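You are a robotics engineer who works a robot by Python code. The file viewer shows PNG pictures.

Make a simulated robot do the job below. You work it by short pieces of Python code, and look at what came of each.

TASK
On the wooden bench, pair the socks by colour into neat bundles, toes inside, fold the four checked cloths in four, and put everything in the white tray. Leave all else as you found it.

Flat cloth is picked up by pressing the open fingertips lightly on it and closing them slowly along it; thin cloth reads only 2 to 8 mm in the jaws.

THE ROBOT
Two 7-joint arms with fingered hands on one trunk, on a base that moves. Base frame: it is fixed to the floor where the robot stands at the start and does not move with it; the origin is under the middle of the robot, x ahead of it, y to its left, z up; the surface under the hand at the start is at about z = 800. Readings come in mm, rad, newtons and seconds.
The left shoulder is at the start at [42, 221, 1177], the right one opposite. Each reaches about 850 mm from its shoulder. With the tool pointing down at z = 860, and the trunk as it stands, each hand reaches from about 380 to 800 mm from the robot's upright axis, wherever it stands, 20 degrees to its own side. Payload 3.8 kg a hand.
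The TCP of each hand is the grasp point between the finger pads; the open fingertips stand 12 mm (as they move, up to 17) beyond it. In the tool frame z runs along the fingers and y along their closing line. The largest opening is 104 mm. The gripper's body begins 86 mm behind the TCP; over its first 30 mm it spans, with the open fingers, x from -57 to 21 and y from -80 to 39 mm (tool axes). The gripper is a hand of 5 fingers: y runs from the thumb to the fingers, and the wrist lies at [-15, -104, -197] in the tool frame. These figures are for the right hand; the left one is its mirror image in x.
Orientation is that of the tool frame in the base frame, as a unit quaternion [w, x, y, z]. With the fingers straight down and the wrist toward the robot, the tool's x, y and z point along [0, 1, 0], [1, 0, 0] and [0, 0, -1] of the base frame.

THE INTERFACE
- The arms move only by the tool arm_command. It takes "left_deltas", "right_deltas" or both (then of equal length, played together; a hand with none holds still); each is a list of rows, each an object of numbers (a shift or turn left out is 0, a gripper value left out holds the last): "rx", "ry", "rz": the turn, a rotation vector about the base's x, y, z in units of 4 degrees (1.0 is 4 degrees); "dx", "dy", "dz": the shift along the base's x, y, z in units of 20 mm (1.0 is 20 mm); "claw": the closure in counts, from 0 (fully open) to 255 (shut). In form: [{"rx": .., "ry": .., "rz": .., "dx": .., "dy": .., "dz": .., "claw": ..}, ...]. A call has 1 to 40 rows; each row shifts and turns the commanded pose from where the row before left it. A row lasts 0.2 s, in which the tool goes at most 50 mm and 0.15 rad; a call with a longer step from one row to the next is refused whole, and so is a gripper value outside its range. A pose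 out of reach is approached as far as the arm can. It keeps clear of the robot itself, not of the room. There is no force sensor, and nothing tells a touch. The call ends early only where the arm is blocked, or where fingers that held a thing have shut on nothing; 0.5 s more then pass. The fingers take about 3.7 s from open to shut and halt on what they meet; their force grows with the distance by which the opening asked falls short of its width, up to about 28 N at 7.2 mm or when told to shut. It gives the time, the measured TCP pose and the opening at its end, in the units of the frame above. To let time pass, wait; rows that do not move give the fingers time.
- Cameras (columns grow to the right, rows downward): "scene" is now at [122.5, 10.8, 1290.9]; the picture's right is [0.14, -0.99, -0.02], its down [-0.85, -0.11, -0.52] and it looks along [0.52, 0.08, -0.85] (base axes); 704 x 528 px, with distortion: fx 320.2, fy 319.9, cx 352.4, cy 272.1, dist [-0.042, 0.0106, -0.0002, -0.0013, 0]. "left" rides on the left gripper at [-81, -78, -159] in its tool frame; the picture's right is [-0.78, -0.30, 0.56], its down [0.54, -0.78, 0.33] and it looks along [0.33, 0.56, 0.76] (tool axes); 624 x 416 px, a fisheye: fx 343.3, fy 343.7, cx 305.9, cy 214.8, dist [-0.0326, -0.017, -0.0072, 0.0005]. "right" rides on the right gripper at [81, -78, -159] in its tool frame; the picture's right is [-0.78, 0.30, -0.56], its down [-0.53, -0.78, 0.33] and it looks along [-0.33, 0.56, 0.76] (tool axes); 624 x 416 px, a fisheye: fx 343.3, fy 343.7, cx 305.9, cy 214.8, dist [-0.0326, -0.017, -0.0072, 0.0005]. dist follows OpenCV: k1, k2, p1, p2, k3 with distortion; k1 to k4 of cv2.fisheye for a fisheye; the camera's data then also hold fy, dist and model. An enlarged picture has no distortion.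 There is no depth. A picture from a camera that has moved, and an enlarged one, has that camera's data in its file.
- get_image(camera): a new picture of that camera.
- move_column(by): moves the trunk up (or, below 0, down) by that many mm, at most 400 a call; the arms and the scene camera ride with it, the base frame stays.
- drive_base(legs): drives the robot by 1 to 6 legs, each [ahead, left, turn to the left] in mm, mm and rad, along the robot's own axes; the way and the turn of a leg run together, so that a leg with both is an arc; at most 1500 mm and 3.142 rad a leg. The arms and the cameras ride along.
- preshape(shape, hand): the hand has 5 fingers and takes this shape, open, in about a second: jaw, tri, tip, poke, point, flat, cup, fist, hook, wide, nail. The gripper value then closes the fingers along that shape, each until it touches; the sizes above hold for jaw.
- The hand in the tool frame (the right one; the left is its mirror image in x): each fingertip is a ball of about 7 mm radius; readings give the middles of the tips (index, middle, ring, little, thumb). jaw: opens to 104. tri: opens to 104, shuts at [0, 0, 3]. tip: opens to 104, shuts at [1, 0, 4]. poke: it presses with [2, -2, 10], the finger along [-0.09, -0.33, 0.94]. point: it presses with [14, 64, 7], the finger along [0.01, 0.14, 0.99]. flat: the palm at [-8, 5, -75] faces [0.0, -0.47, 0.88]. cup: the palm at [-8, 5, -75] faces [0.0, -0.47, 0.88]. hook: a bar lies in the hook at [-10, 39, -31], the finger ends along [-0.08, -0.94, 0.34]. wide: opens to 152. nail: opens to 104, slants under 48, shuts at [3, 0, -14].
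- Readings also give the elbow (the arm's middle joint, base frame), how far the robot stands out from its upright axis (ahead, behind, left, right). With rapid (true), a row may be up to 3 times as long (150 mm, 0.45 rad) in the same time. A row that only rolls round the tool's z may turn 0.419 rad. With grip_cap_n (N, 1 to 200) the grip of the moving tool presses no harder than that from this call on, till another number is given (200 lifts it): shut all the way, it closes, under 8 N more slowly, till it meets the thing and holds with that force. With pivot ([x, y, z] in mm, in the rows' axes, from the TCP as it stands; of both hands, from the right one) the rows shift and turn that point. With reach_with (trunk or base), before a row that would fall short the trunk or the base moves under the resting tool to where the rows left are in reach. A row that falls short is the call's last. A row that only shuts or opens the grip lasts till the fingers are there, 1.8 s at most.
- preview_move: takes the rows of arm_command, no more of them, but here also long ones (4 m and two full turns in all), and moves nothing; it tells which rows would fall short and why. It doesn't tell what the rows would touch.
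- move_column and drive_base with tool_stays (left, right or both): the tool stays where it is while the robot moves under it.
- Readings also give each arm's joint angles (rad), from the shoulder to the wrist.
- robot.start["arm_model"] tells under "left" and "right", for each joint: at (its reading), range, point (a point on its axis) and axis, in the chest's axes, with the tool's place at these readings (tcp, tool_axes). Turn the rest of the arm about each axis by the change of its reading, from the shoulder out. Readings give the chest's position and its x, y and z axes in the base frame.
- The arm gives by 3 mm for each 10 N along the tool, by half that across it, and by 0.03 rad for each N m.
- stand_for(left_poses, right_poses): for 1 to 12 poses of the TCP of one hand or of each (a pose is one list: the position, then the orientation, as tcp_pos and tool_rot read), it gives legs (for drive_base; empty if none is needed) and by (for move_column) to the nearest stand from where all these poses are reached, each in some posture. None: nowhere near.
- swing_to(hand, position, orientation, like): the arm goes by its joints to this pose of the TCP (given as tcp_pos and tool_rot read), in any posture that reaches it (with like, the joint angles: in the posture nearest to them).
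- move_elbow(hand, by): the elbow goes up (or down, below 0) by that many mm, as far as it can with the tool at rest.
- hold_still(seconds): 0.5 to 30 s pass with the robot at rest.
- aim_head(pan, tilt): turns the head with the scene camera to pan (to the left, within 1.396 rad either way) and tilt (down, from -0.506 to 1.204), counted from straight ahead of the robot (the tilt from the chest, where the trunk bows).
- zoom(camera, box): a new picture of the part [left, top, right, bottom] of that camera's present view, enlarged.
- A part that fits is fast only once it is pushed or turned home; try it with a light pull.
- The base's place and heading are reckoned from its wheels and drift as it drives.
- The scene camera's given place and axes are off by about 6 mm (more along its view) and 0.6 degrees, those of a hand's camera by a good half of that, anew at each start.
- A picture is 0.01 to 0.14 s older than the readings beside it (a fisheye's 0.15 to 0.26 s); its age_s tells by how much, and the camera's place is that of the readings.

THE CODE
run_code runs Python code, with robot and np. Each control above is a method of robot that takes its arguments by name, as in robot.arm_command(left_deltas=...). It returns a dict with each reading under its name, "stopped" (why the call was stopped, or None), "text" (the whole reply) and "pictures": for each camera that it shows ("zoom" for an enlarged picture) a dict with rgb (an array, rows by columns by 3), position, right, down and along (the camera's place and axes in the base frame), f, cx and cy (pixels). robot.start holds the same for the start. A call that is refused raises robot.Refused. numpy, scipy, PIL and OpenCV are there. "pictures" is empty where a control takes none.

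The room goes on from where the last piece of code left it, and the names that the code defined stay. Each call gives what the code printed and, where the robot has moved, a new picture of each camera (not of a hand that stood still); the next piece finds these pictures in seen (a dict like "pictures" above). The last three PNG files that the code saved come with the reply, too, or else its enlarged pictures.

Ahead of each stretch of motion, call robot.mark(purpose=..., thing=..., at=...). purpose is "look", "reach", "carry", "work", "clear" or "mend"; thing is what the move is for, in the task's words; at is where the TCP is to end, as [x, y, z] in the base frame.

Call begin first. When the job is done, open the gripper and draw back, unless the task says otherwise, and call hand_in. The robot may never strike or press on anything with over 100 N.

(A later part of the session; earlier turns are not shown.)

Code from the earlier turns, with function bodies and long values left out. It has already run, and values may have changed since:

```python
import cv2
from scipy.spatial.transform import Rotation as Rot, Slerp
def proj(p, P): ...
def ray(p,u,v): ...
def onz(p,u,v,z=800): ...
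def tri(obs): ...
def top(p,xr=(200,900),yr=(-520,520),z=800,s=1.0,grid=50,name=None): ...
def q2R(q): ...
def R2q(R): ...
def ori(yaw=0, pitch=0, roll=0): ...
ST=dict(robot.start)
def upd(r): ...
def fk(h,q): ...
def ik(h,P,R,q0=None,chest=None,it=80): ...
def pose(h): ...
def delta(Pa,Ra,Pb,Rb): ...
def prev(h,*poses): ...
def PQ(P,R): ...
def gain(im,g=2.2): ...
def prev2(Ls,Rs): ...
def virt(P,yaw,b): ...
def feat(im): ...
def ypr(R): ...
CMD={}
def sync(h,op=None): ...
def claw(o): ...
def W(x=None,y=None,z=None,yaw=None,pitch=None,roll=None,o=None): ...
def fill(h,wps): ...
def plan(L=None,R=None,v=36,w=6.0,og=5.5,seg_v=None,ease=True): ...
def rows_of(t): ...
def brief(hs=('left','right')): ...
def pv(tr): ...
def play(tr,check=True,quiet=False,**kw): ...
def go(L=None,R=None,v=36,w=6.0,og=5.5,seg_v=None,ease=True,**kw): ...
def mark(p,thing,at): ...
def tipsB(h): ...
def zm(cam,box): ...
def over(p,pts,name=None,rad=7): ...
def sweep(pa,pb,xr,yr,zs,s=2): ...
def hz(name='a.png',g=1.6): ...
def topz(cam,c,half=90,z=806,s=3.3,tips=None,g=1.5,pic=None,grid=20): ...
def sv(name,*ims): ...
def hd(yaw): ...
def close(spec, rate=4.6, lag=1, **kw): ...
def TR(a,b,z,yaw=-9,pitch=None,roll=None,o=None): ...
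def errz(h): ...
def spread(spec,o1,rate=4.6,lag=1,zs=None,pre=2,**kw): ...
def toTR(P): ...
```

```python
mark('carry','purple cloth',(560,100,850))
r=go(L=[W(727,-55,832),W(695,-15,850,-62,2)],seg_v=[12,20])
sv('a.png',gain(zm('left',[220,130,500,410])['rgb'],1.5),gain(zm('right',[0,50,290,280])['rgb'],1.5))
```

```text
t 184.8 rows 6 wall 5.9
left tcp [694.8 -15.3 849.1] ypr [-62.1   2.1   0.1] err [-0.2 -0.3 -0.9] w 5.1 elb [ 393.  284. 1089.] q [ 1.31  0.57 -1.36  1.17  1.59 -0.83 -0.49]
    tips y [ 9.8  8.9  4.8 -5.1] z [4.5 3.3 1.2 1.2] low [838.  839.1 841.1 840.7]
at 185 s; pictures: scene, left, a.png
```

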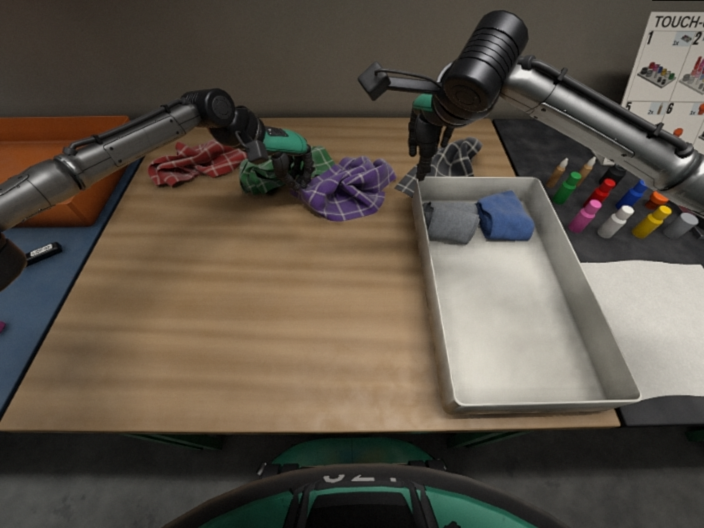

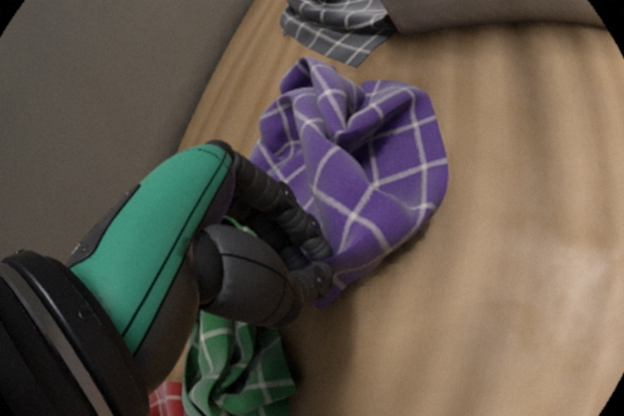

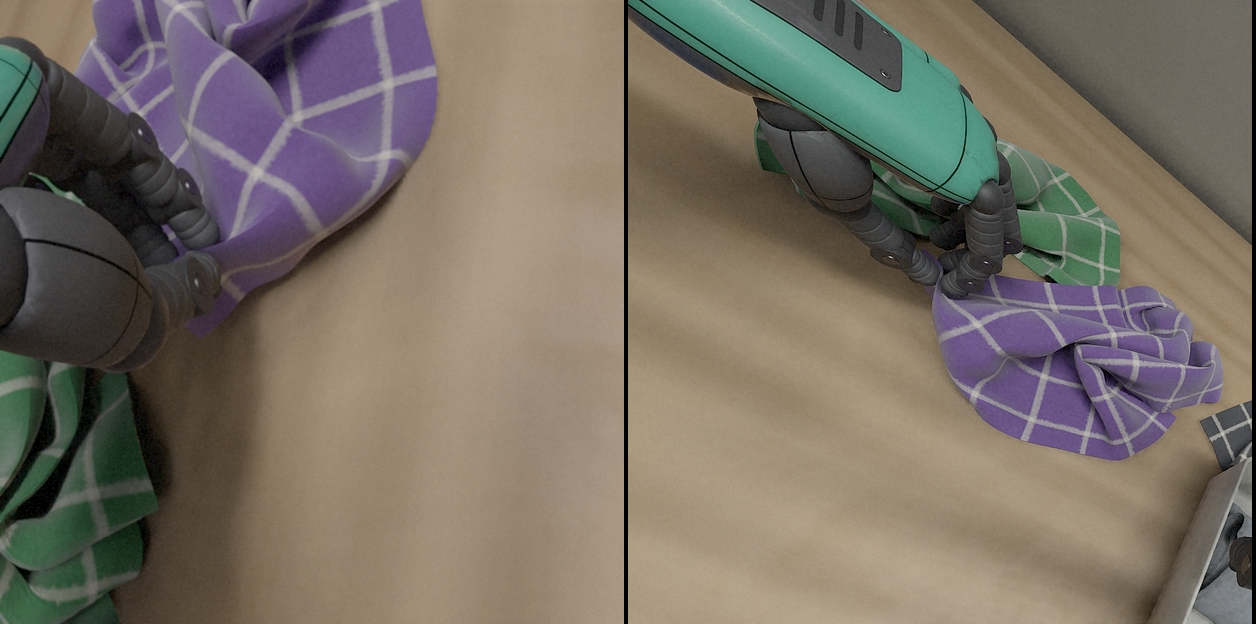

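```python
r=go(L=[W(610,80,880,-52,2),W(540,175,880,-45,2)],v=26)
sv('a.png',topz('scene',(600,20),half=200,z=803,s=1.7,grid=50),topz('right',(620,-30),half=170,z=806,s=2,grid=50))
```

```text
t 187.6 rows 11 wall 11.2
left tcp [540.4 175.  880. ] ypr [-45.    2.1  -0. ] err [ 0.4 -0.   0. ] w 4.3 elb [ 224.  465. 1156.] q [ 1.19  1.48 -1.39  2.08  1.4  -0.65 -0.03]
    tips y [ 9.8  8.   4.8 -4.9] z [3.1 2.9 1.2 1.6] low [870.3 870.4 872.  871.2]
at 188 s; pictures: scene, left, a.png
```

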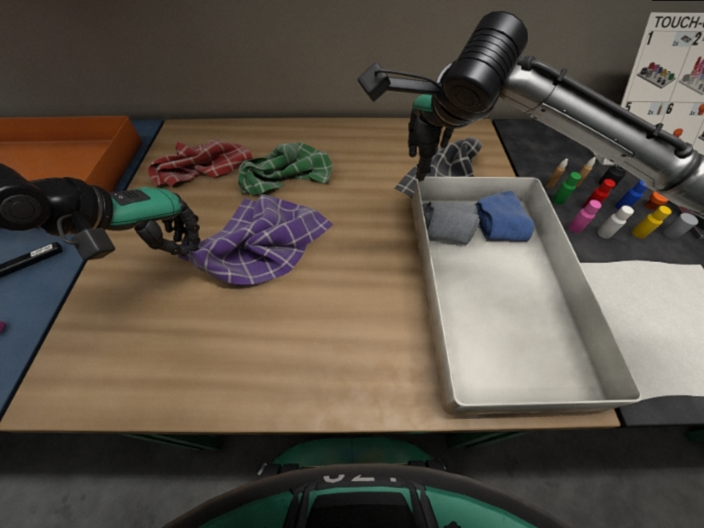

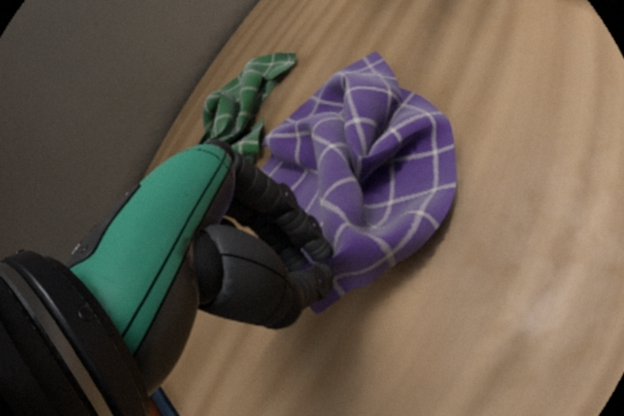

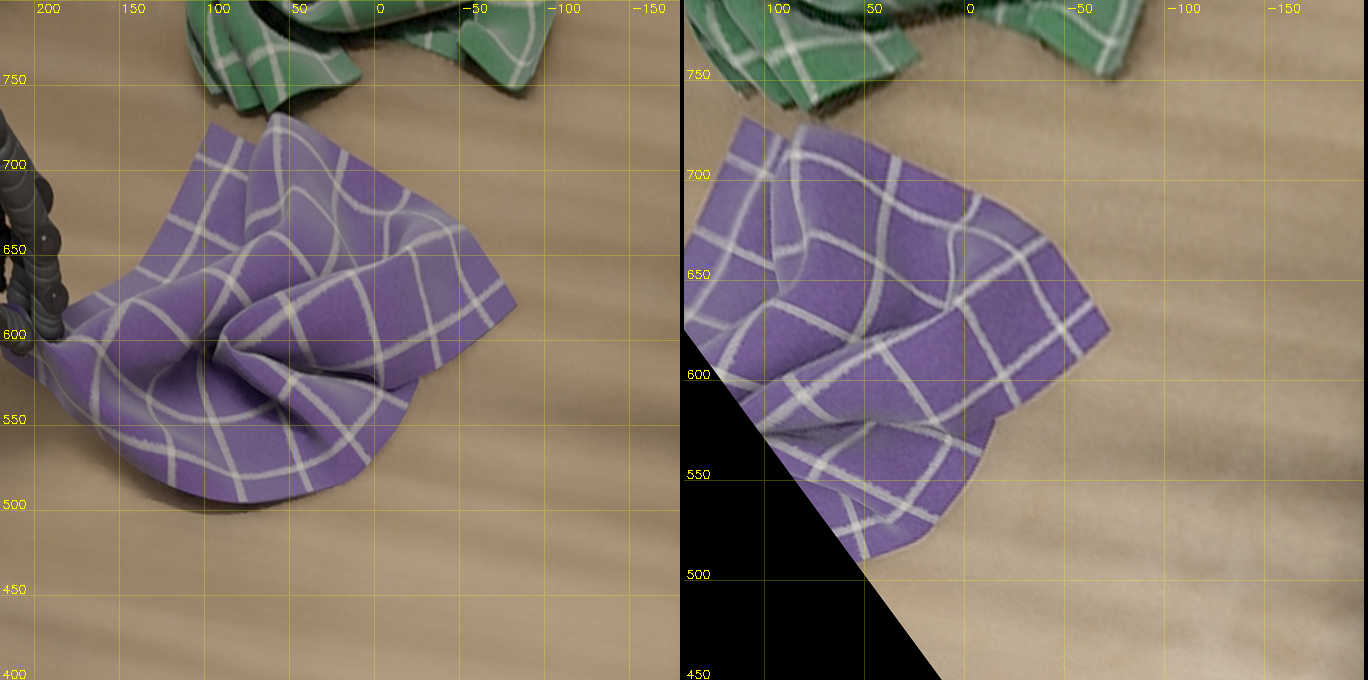

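```python
def zat(cam,X,half=50,g=1.4,ret=False):
    base=robot.get_image(camera=cam)['pictures'][cam]; u,v=proj(base,X); H,Wd=base['rgb'].shape[:2]
    k=1.0 if cam!='scene' else 704/528
    hw=half*k; u=np.clip(u,hw,Wd-hw); v=np.clip(v,half,H-half)
    p=zm(cam,[u-hw,v-half,u+hw,v+half]); 
    return p if ret else gain(p['rgb'],g)
sv('a.png',zat('scene',(570,-15,805),35),zat('left',(570,-15,805),50))
sv('b.png',zat('right',(570,-15,805),70))
```

```text
at 188 s; pictures: a.png, b.png
```

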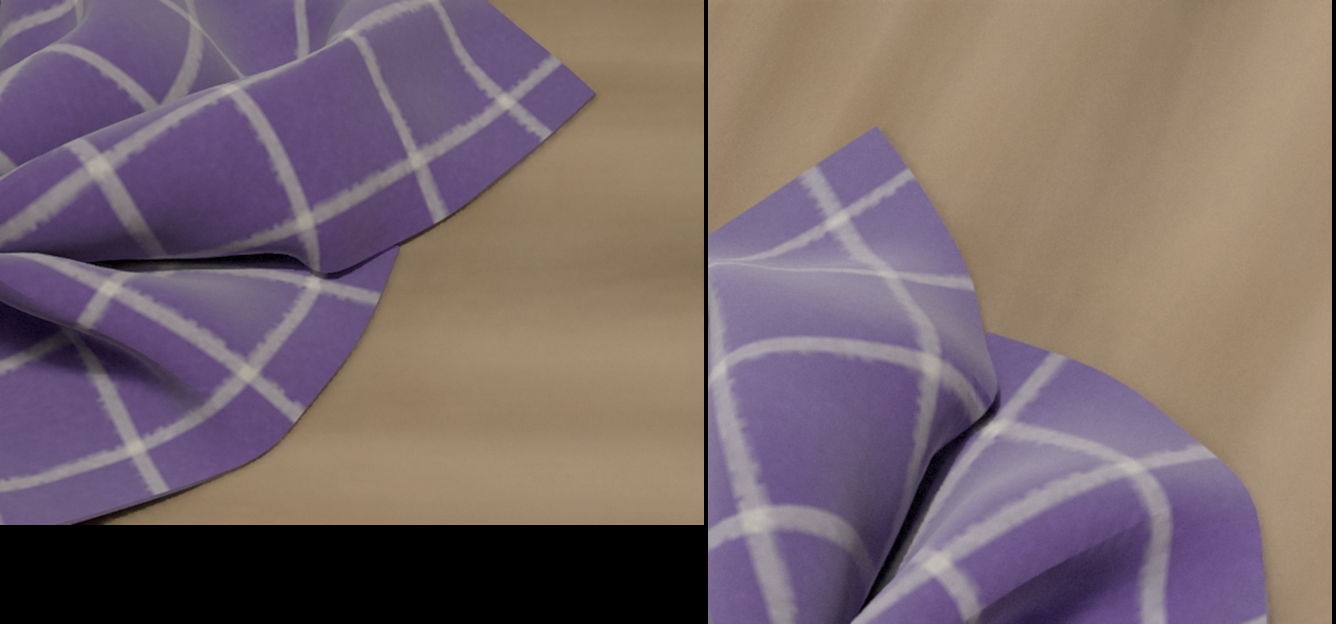

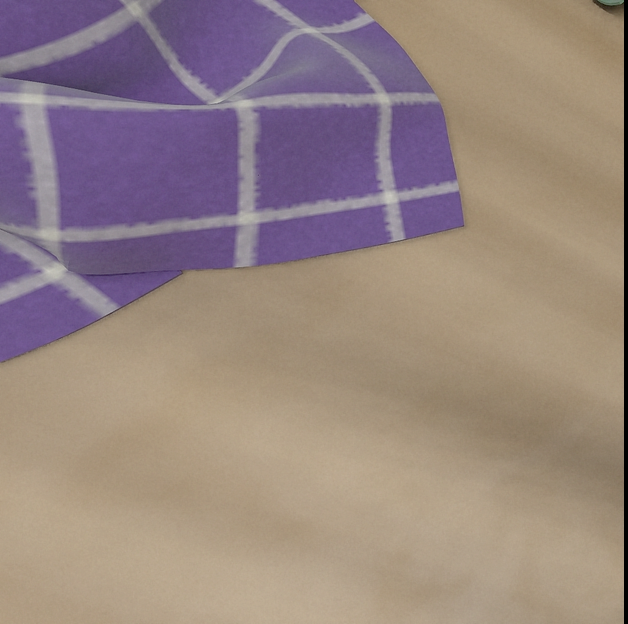

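```python
mark('reach','purple cloth, second corner',(554,18,812))
r=go(R=[W(570,-90,935,60,3,0,42),W(553,15,862,120,3,0,42)],w=7)
sv('a.png',topz('right',(550,10),half=80,z=806,s=3.6,tips=tipsB('right')),zat('left',(560,0,815),70))
```

```text
t 192.2 rows 20 wall 11.4
right tcp [552.7  15.1 862.2] ypr [120.3   3.   -0.3] err [-0.3  0.1  0.2] w 41.9 elb [ 345. -252. 1079.] q [ 1.3  -0.04 -1.24  0.8   1.76 -1.47 -1.51]
    tips y [ 27.8  27.5  27.6 -28.5] z [4.  4.  0.3 3.4] low [852.6 852.7 856.5 850.3]
at 192 s; pictures: scene, right, a.png
```

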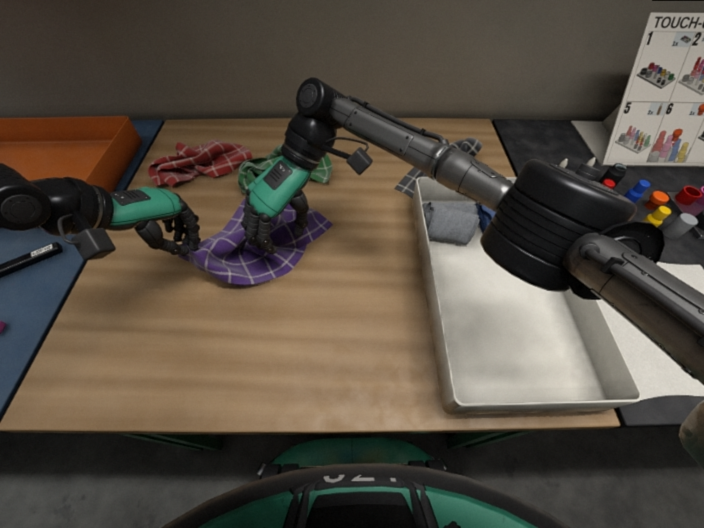

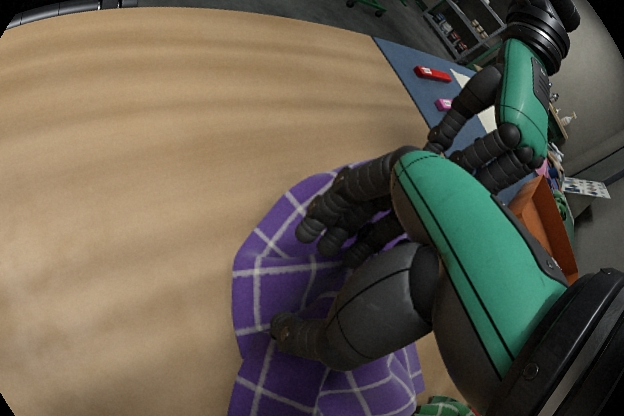

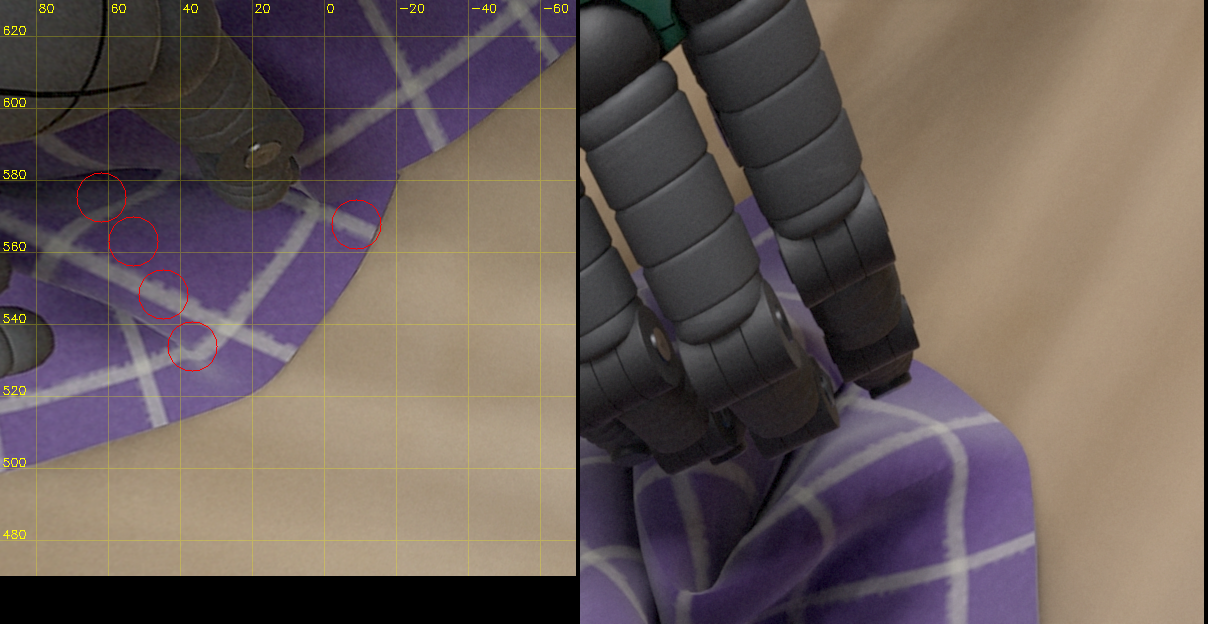

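```python
r=go(R=[W(552,19,828,127),W(z=812)],seg_v=[20,8])
r=go(R=[W(pitch=4,o=0)],og=4.5,ease=False,grip_cap_n=7)
sv('b.png',gain(zm('right',[190,170,410,390])['rgb'],1.5),zat('scene',(555,15,815),40))
```

```text
t 193.6 rows 5 wall 5.3
right tcp [551.4  19.4 814. ] ypr [1.27e+02 3.00e+00 1.00e-01] err [-0.6  0.4  2. ] w 42.4 elb [ 342. -194. 1086.] q [ 1.33 -0.23 -1.41  0.41  1.91 -1.49 -1.81]
    tips y [ 27.8  27.5  27.6 -28.5] z [4.  4.  0.3 3.4] low [804.5 804.5 808.1 802.1]
t 196.1 rows 10 wall 10.5
right tcp [552.2  19.2 812.3] ypr [1.27e+02 3.80e+00 1.00e-01] err [0.2 0.2 0.3] w 17.3 elb [ 341. -187. 1087.] q [ 1.33 -0.25 -1.4   0.36  1.92 -1.5  -1.84]
    tips y [11.6 13.4 11.1 -7.4] z [2.3 3.1 0.5 0.6] low [803.8 803.1 805.5 804.2]
at 196 s; pictures: scene, right, b.png
```

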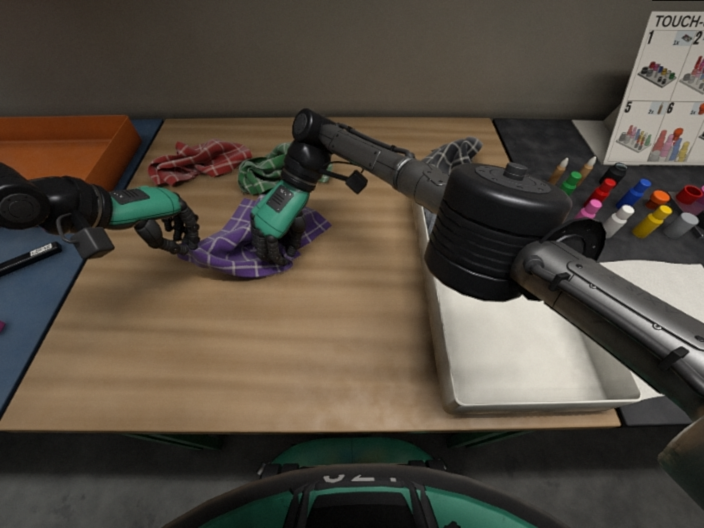

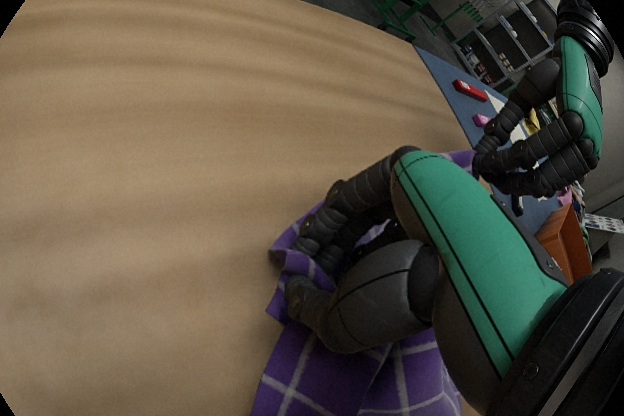

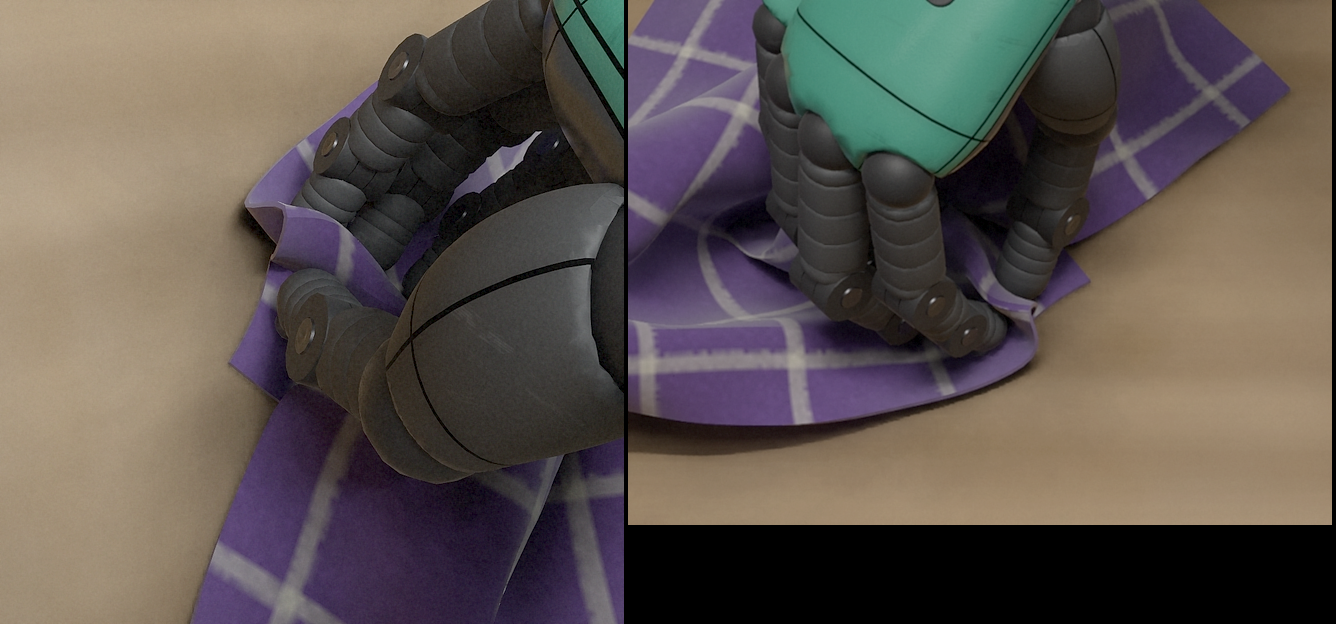

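```python
WO=np.array([475.,0.]); WU=np.array([np.cos(np.radians(-8.2)),np.sin(np.radians(-8.2))]); WV=np.array([-WU[1],WU[0]])
def WK(u,v,z,yaw=None,pitch=None,roll=None,o=None):
    p=WO+u*WU+v*WV; return W(p[0],p[1],z,yaw,pitch,roll,o)
def toWK(P): d=np.array(P[:2])-WO; return np.array([d@WU,d@WV]).round(1)
def settle(*hs):
    r=upd(robot.arm_command(**{h+'_deltas':[dict(claw=claw(CMD[h][6]))] for h in hs})); print('t',ST['time_s']); brief(hs); return r
settle('right')
mark('work','purple cloth, spread it',WK(20,-75,1100))
tr=plan(L=[W(535,168,900,-40,2),WK(25,140,1000,-28,5),WK(20,122,1100,-20,10)],R=[W(545,10,860,115,3),WK(30,-45,990,85,5),WK(20,-75,1100,62,10)],v=26)
print(pv(tr))
```

```text
t 196.8
right tcp [552.1  19.1 812.4] ypr [1.27e+02 3.80e+00 1.00e-01] err [0.1 0.1 0.4] w 11.9 elb [ 341. -187. 1087.] q [ 1.33 -0.25 -1.4   0.36  1.92 -1.5  -1.84]
    tips y [10.2 12.5  9.5 -6.9] z [3.2 3.1 0.9 1.3] low [802.9 803.1 805.1 803.6]
every row is in reach
at 197 s; pictures: scene, right
```

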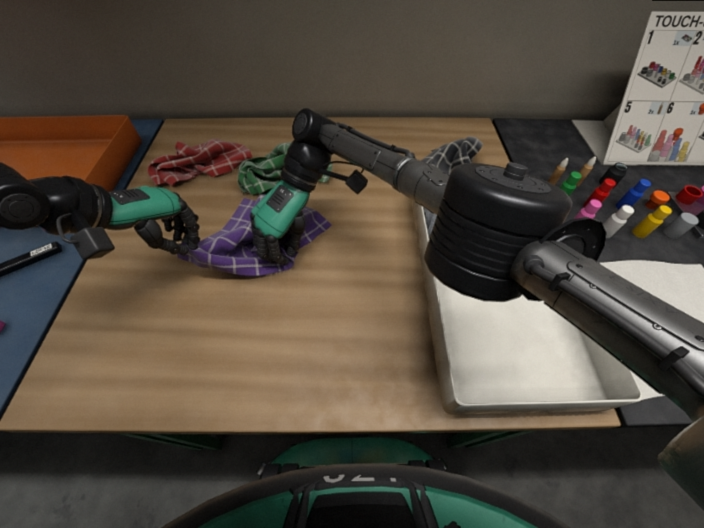

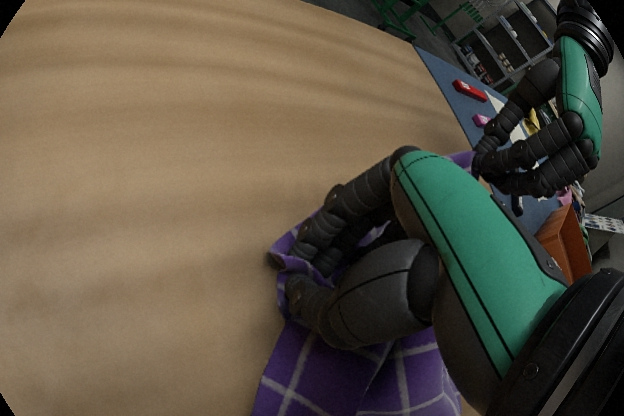

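```python
r=go(L=[W(535,168,900,-40,2),WK(25,138,1000,-28,5),WK(20,118,1100,-20,10)],R=[W(545,10,860,115,3),WK(30,-42,990,85,5),WK(20,-72,1100,62,10)],v=26)
sv('a.png',zat('scene',(495,20,980),110))
```

```text
t 200.4 rows 14 wall 12.4
left tcp [ 512.2  113.6 1100.1] ypr [-20.   10.1   0.1] err [ 0.6 -0.3  0.1] w 4.3 elb [ 247.  457. 1180.] q [ 1.5   1.4  -1.01  2.42  1.24 -1.28  0.85]
    tips y [ 9.8  8.   4.8 -5. ] z [3.1 2.9 1.2 1.2] low [1091.8 1091.7 1092.8 1091. ]
right tcp [ 484.6  -74.3 1101.4] ypr [61.7 10.   0.2] err [ 0.1 -0.2  1.4] w 11.1 elb [ 264. -469. 1186.] q [ 1.68  0.8  -1.27  2.02  1.69 -1.02  0.02]
    tips y [ 9.1 10.1  6.9 -5.5] z [2.7 3.1 0.4 0.1] low [1093.3 1093.1 1095.1 1093.3]
at 201 s; pictures: scene, right, left, a.png
```

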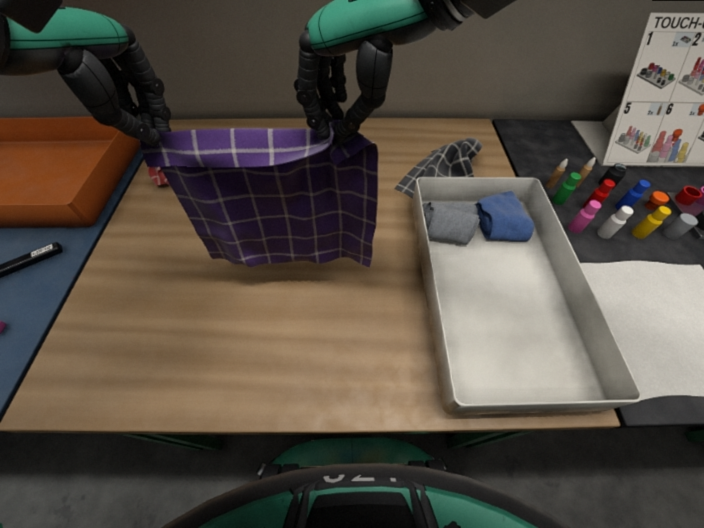

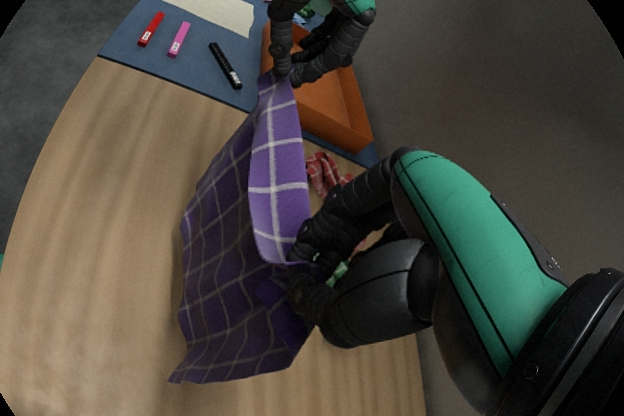

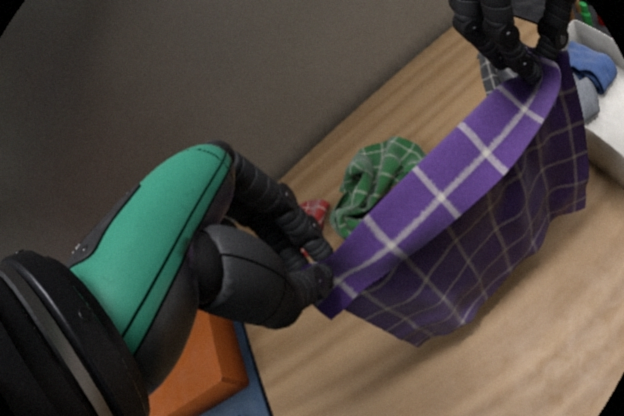

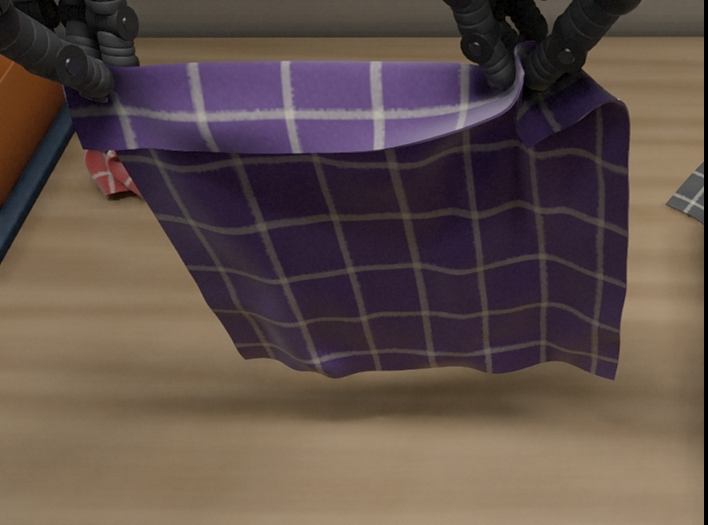

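```python
zs=zat('scene',(495,20,980),110,ret=True); pl=seen['left']; pr=seen['right']
a=tri([(zs,246,358),(pl,418,346)]); b=tri([(zs,615,379),(pl,585,208),(pr,168,381)])
print(a,toWK(a[0]),b,toWK(b[0]))
c=tri([(zs,84,150),(pl,333,319)]); print(c,toWK(c[0]))
c=tri([(zs,330,152),(pl,473,203)]); print(c,toWK(c[0]))
```

```text
(array([521.4, 124.1, 876.7]), array([4.4, 4.4])) [ 28.2 129.4] (array([ 461.2, -121.2,  876. ]), array([7.8, 4.8, 3.9])) [   3.6 -121.9]
(array([ 503.7,  127.4, 1066.9]), array([1.1, 1.1])) [ 10.2 130.2]
(array([ 487.1,   15.6, 1062.7]), array([1.9, 1.9])) [ 9.8 17.2]
at 203 s; pictures: 392_zoom.png
```

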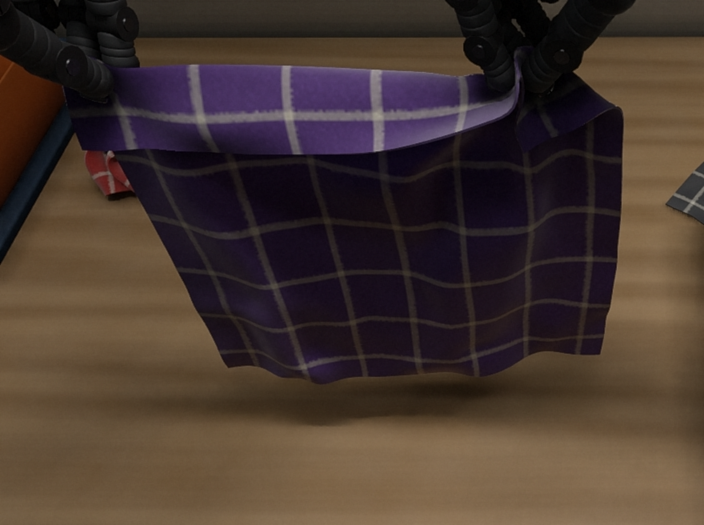

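```python
def tilt(yaw,th):
    R=Rot.from_rotvec(np.r_[WV,0]*np.radians(-th)).as_matrix()@ori(yaw); return ypr(R)
def both(pts,vl,vr,yl,yr):
    L=[WK(u,vl,z,*tilt(yl,th)) for u,z,th in pts]; R=[WK(u,vr,z,*tilt(yr,th)) for u,z,th in pts]; return dict(L=L,R=R)
mark('work','purple cloth, first fold',WK(78,-72,818))
r=go(**both([(22,1060,8),(34,1022,8),(78,984,6),(140,926,3),(186,884,0)],118,-72,-20,62),v=22)
def topw(cam,c,half=(150,180),z=802,s=2,tips=None,g=1.4,grid=20,pic=None):
    # top view in bench axes; c=(u,v)
    us=np.arange(c[0]+half[0],c[0]-half[0],-1/s); vs=np.arange(c[1]+half[1],c[1]-half[1],-1/s)
    V,U=np.meshgrid(vs,us); P=WO+U[...,None]*WU+V[...,None]*WV; P=np.dstack([P,np.full_like(U,z)])
    if pic is None:
        base=robot.get_image(camera=cam)['pictures'][cam]; uv=proj(base,P[::20,::20]).reshape(-1,2); uv=uv[uv[:,0]>-5000]; H,Wd=base['rgb'].shape[:2]
        lo=np.clip(uv.min(0)-6,0,[Wd-30,H-30]); hi=np.clip(uv.max(0)+6,lo+20,[Wd,H]); pic=zm(cam,[lo[0],lo[1],hi[0],hi[1]])
    uv=proj(pic,P).astype(np.float32); im=cv2.remap(gain(pic['rgb'],g),uv[...,0],uv[...,1],cv2.INTER_CUBIC); ov=im.copy()
    gu=[x for x in range(-600,800,grid) if us[-1]<x<us[0]]; gv=[x for x in range(-600,800,grid) if vs[-1]<x<vs[0]]
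    for x in gu: r_=int(round((us[0]-x)*s)); cv2.line(ov,(0,r_),(im.shape[1],r_),(255,255,0),1)
    for x in gv: c_=int(round((vs[0]-x)*s)); cv2.line(ov,(c_,0),(c_,im.shape[0]),(255,255,0),1)
    im=cv2.addWeighted(ov,0.2,im,0.8,0)
    for x in gu: cv2.putText(im,str(x),(2,int((us[0]-x)*s)-2),0,0.38,(255,255,0),1)
    for x in gv: cv2.putText(im,str(x),(int((vs[0]-x)*s)+1,11),0,0.36,(255,255,0),1)
    for X in (tips if tips is not None else []):
        q=toWK(X); cv2.circle(im,(int((vs[0]-q[1])*s),int((us[0]-q[0])*s)),int(7*s),(255,0,0),1)
    return im
sv('a.png',topw('scene',(130,0)))
```

```text
t 206.5 rows 14 wall 9.2
left tcp [676.3  90.  883.5] ypr [-20.1   0.    0.3] err [ 0.4 -0.3 -0.5] w 4.3 elb [ 350.  371. 1112.] q [ 1.32  0.91 -1.37  1.65  0.96 -0.96  0.65]
    tips y [ 9.8  8.   4.8 -5. ] z [3.1 2.9 1.2 1.2] low [873.4 873.7 875.4 875.3]
right tcp [648.5 -96.9 884.2] ypr [62.   0.1  0. ] err [-0.3  0.9  0.2] w 4.9 elb [ 330. -364. 1110.] q [ 1.43  0.36 -1.44  1.13  1.68 -0.94 -0.58]
    tips y [ 8.9  7.1  4.1 -5.3] z [4.  3.  1.2 1.3] low [873.2 874.2 876.  875.9]
at 207 s; pictures: scene, right, left, a.png
```

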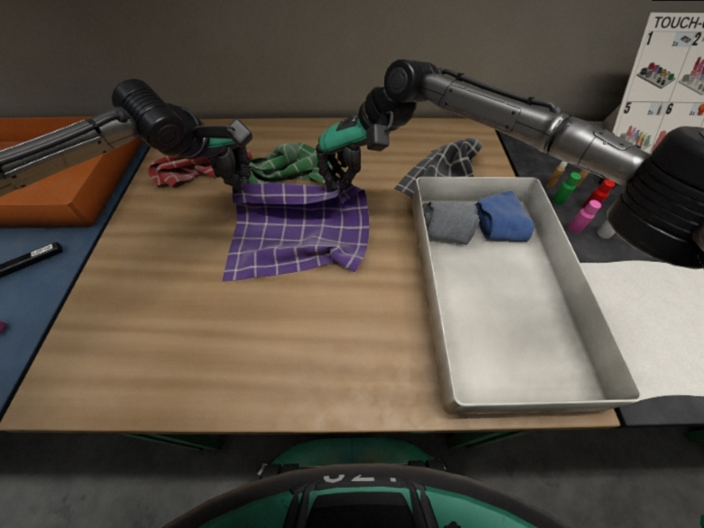

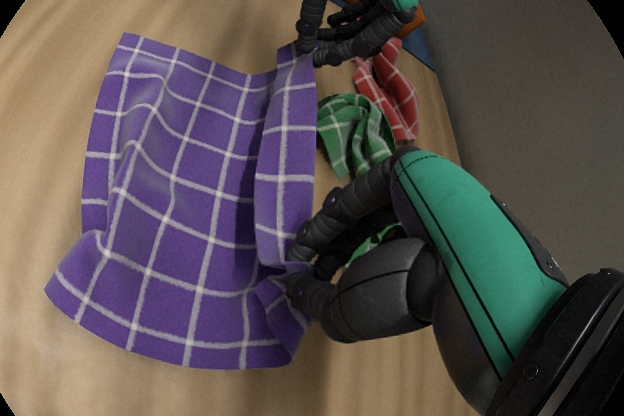

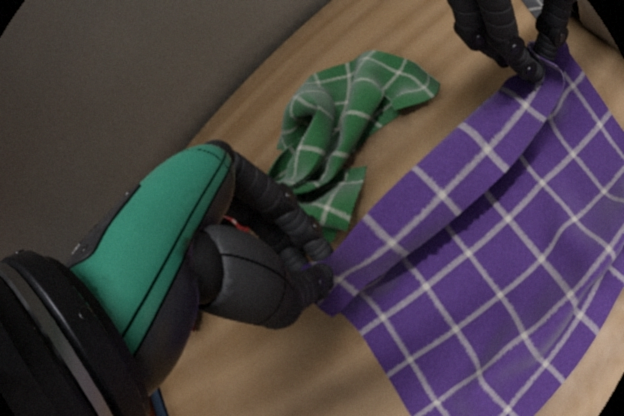

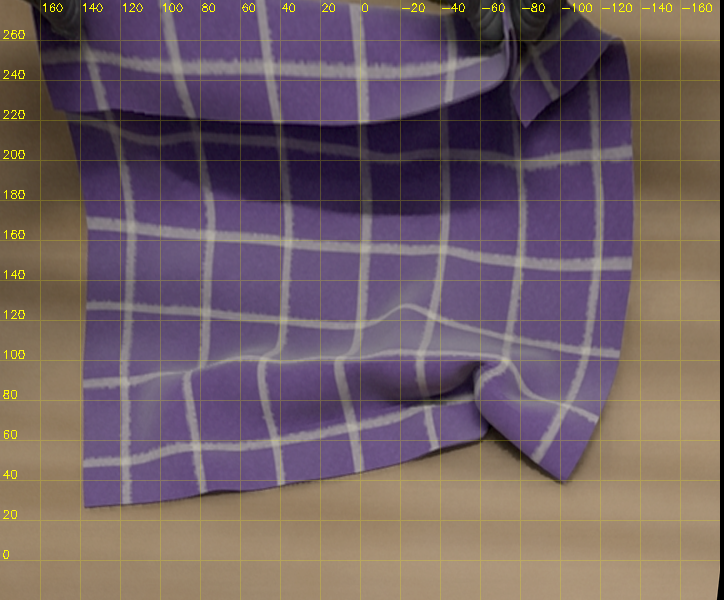

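```python
r=go(**both([(228,890,6)],118,-72,-20,58),v=16)
sv('a.png',topw('scene',(170,0)))
```

```text
t 207.8 rows 4 wall 3.4
left tcp [717.7  83.3 889.5] ypr [-20.2   5.8   1.1] err [ 0.2 -1.  -0.5] w 4.3 elb [ 361.  355. 1106.] q [ 1.31  0.84 -1.35  1.54  0.9  -0.86  0.64]
    tips y [ 9.8  8.   4.8 -5. ] z [3.1 2.9 1.2 1.2] low [880.3 880.6 882.3 880.8]
right tcp [ 690.2 -103.2  890.6] ypr [58.2  2.5 -5.5] err [-0.2  0.6  0.6] w 4.9 elb [ 336. -350. 1112.] q [ 1.44  0.3  -1.43  1.03  1.61 -0.86 -0.58]
    tips y [ 8.9  7.1  4.1 -5.3] z [4.  3.  1.2 1.3] low [879.4 882.  885.3 882.1]
at 208 s; pictures: scene, right, left, a.png
```

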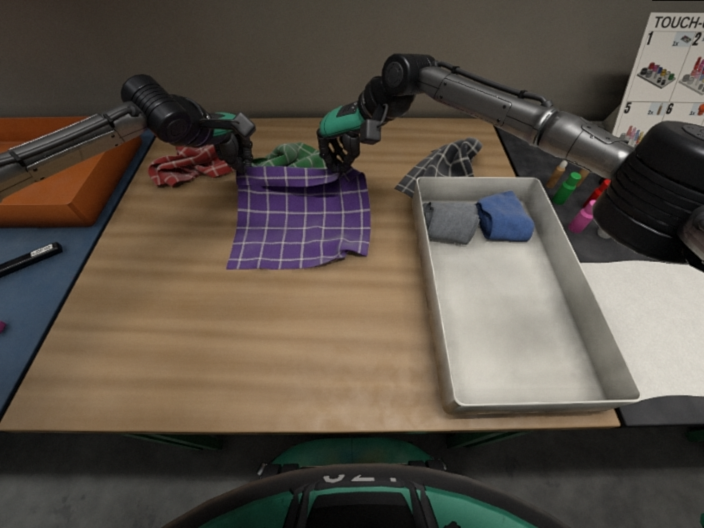

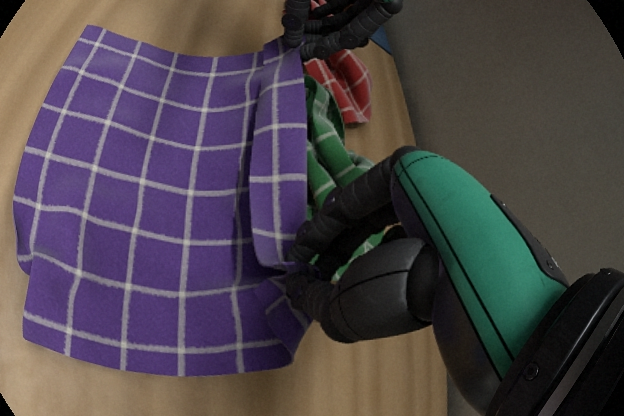

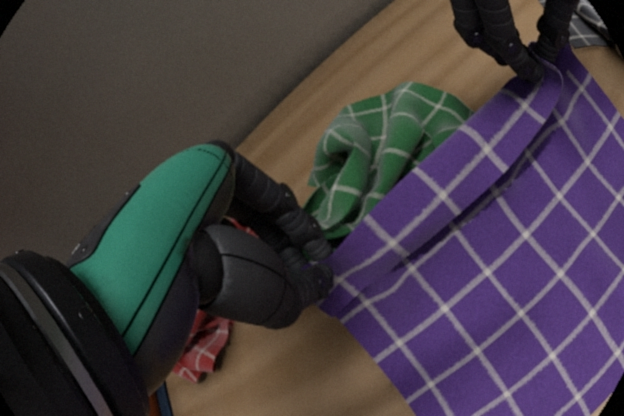

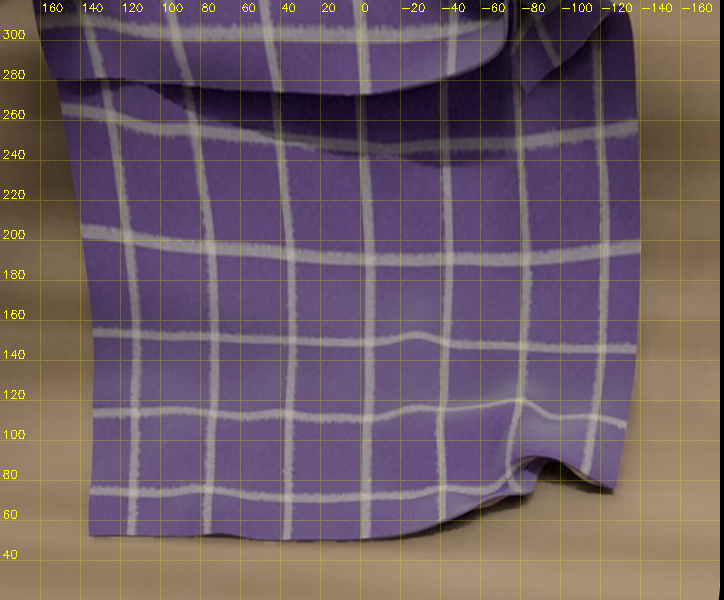

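```python
X=WK(80,-100,805)[:3]
sv('a.png',zat('scene',X,28),zat('right',X,70))
```

```text
at 208 s; pictures: a.png
```

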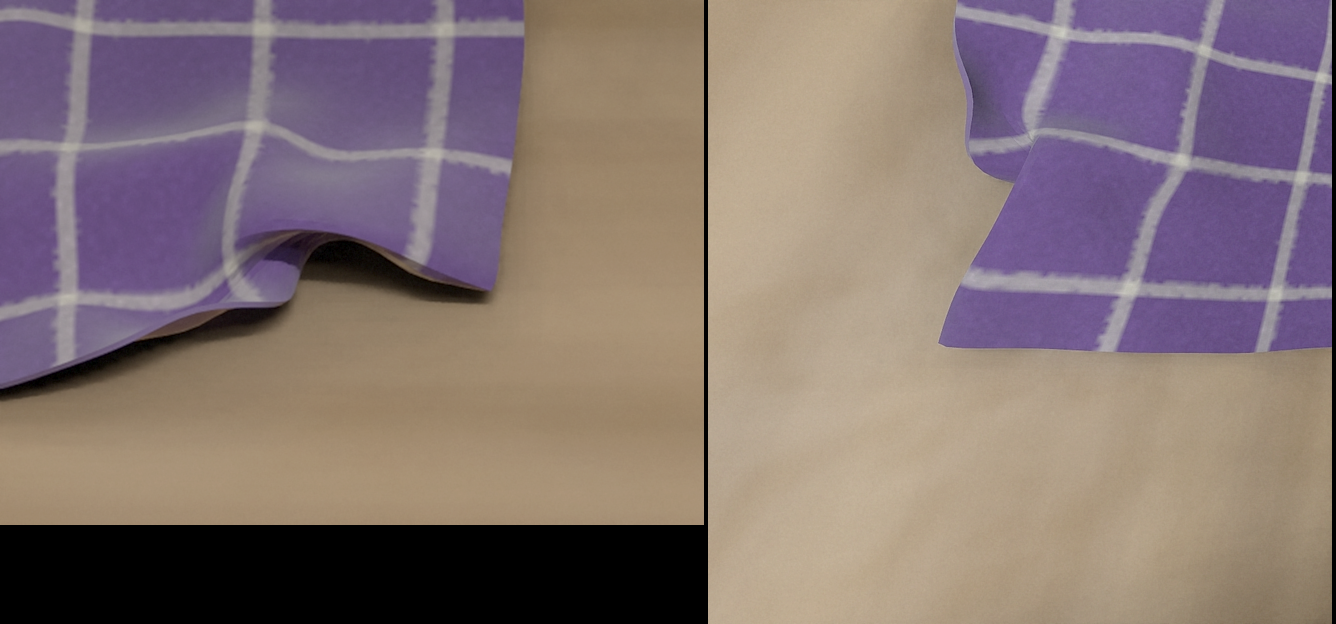

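```python
r=go(**both([(264,888,14)],118,-72,-20,56),v=14)
sv('a.png',topw('scene',(190,0)))
```

```text
t 209.2 rows 4 wall 3.6
left tcp [753.7  78.1 887.5] ypr [-20.5  13.6   3.1] err [ 0.6 -1.  -0.5] w 4.3 elb [ 365.  344. 1095.] q [ 1.28  0.79 -1.34  1.45  0.74 -0.73  0.69]
    tips y [ 9.8  8.   4.8 -5. ] z [3.1 2.9 1.2 1.2] low [879.5 880.1 881.9 878.2]
right tcp [ 726.3 -109.1  888.4] ypr [ 56.6   6.  -12.6] err [ 0.3 -0.2  0.4] w 4.9 elb [ 340. -341. 1112.] q [ 1.44  0.27 -1.47  0.96  1.57 -0.71 -0.61]
    tips y [ 8.9  7.1  4.1 -5.3] z [4.  3.  1.2 1.3] low [877.1 881.6 886.7 879.6]
at 209 s; pictures: scene, right, left, a.png
```

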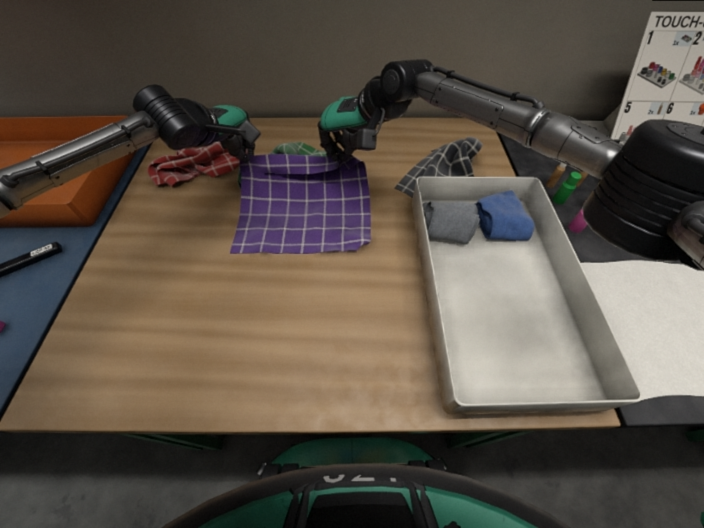

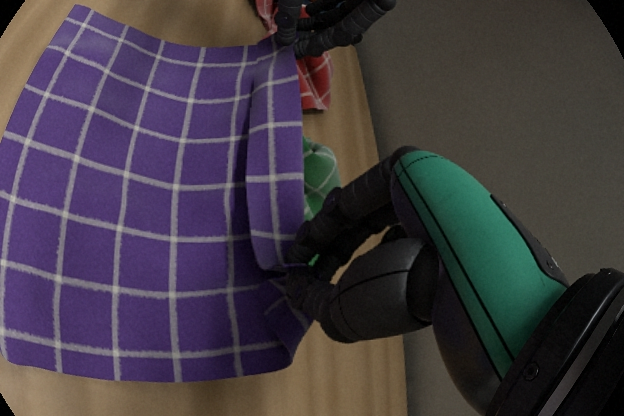

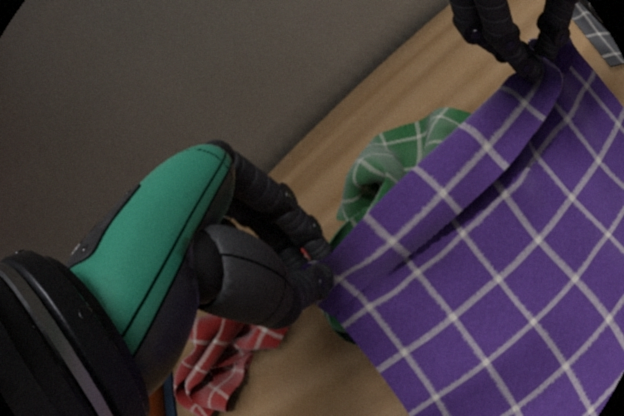

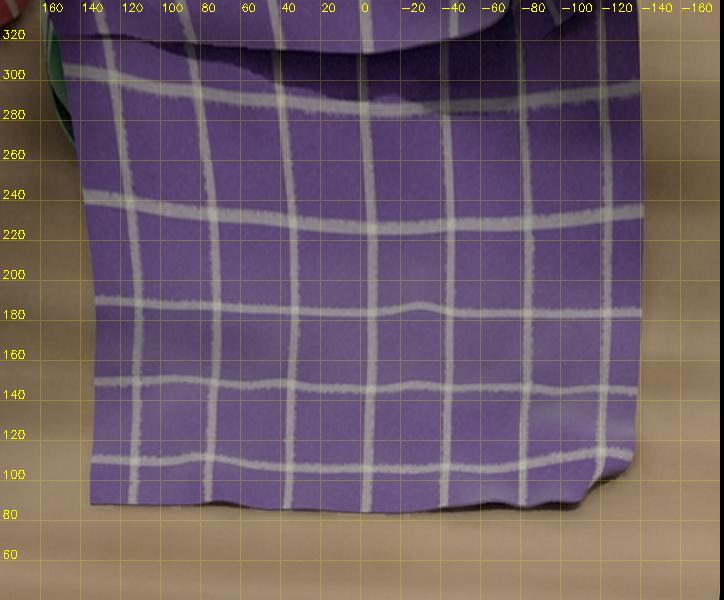

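```python
r=go(**both([(284,888,16)],118,-72,-20,56),v=12)
sv('a.png',topw('scene',(200,0)))
```

```text
t 210.3 rows 3 wall 3.1
left tcp [773.5  76.1 888. ] ypr [-20.8  15.5   3.4] err [ 0.6 -0.2  0. ] w 4.3 elb [ 371.  332. 1092.] q [ 1.28  0.75 -1.34  1.37  0.73 -0.68  0.66]
    tips y [ 9.8  8.   4.8 -5. ] z [3.1 2.9 1.2 1.2] low [880.3 881.  882.7 878.5]
right tcp [ 745.2 -111.3  888.7] ypr [ 56.9   6.9 -14.4] err [-0.6  0.5  0.7] w 4.9 elb [ 344. -324. 1110.] q [ 1.43  0.21 -1.44  0.84  1.6  -0.7  -0.71]
    tips y [ 8.9  7.1  4.1 -5.3] z [4.  3.  1.2 1.3] low [877.4 882.3 888.  879.8]
at 210 s; pictures: scene, right, left, a.png
```

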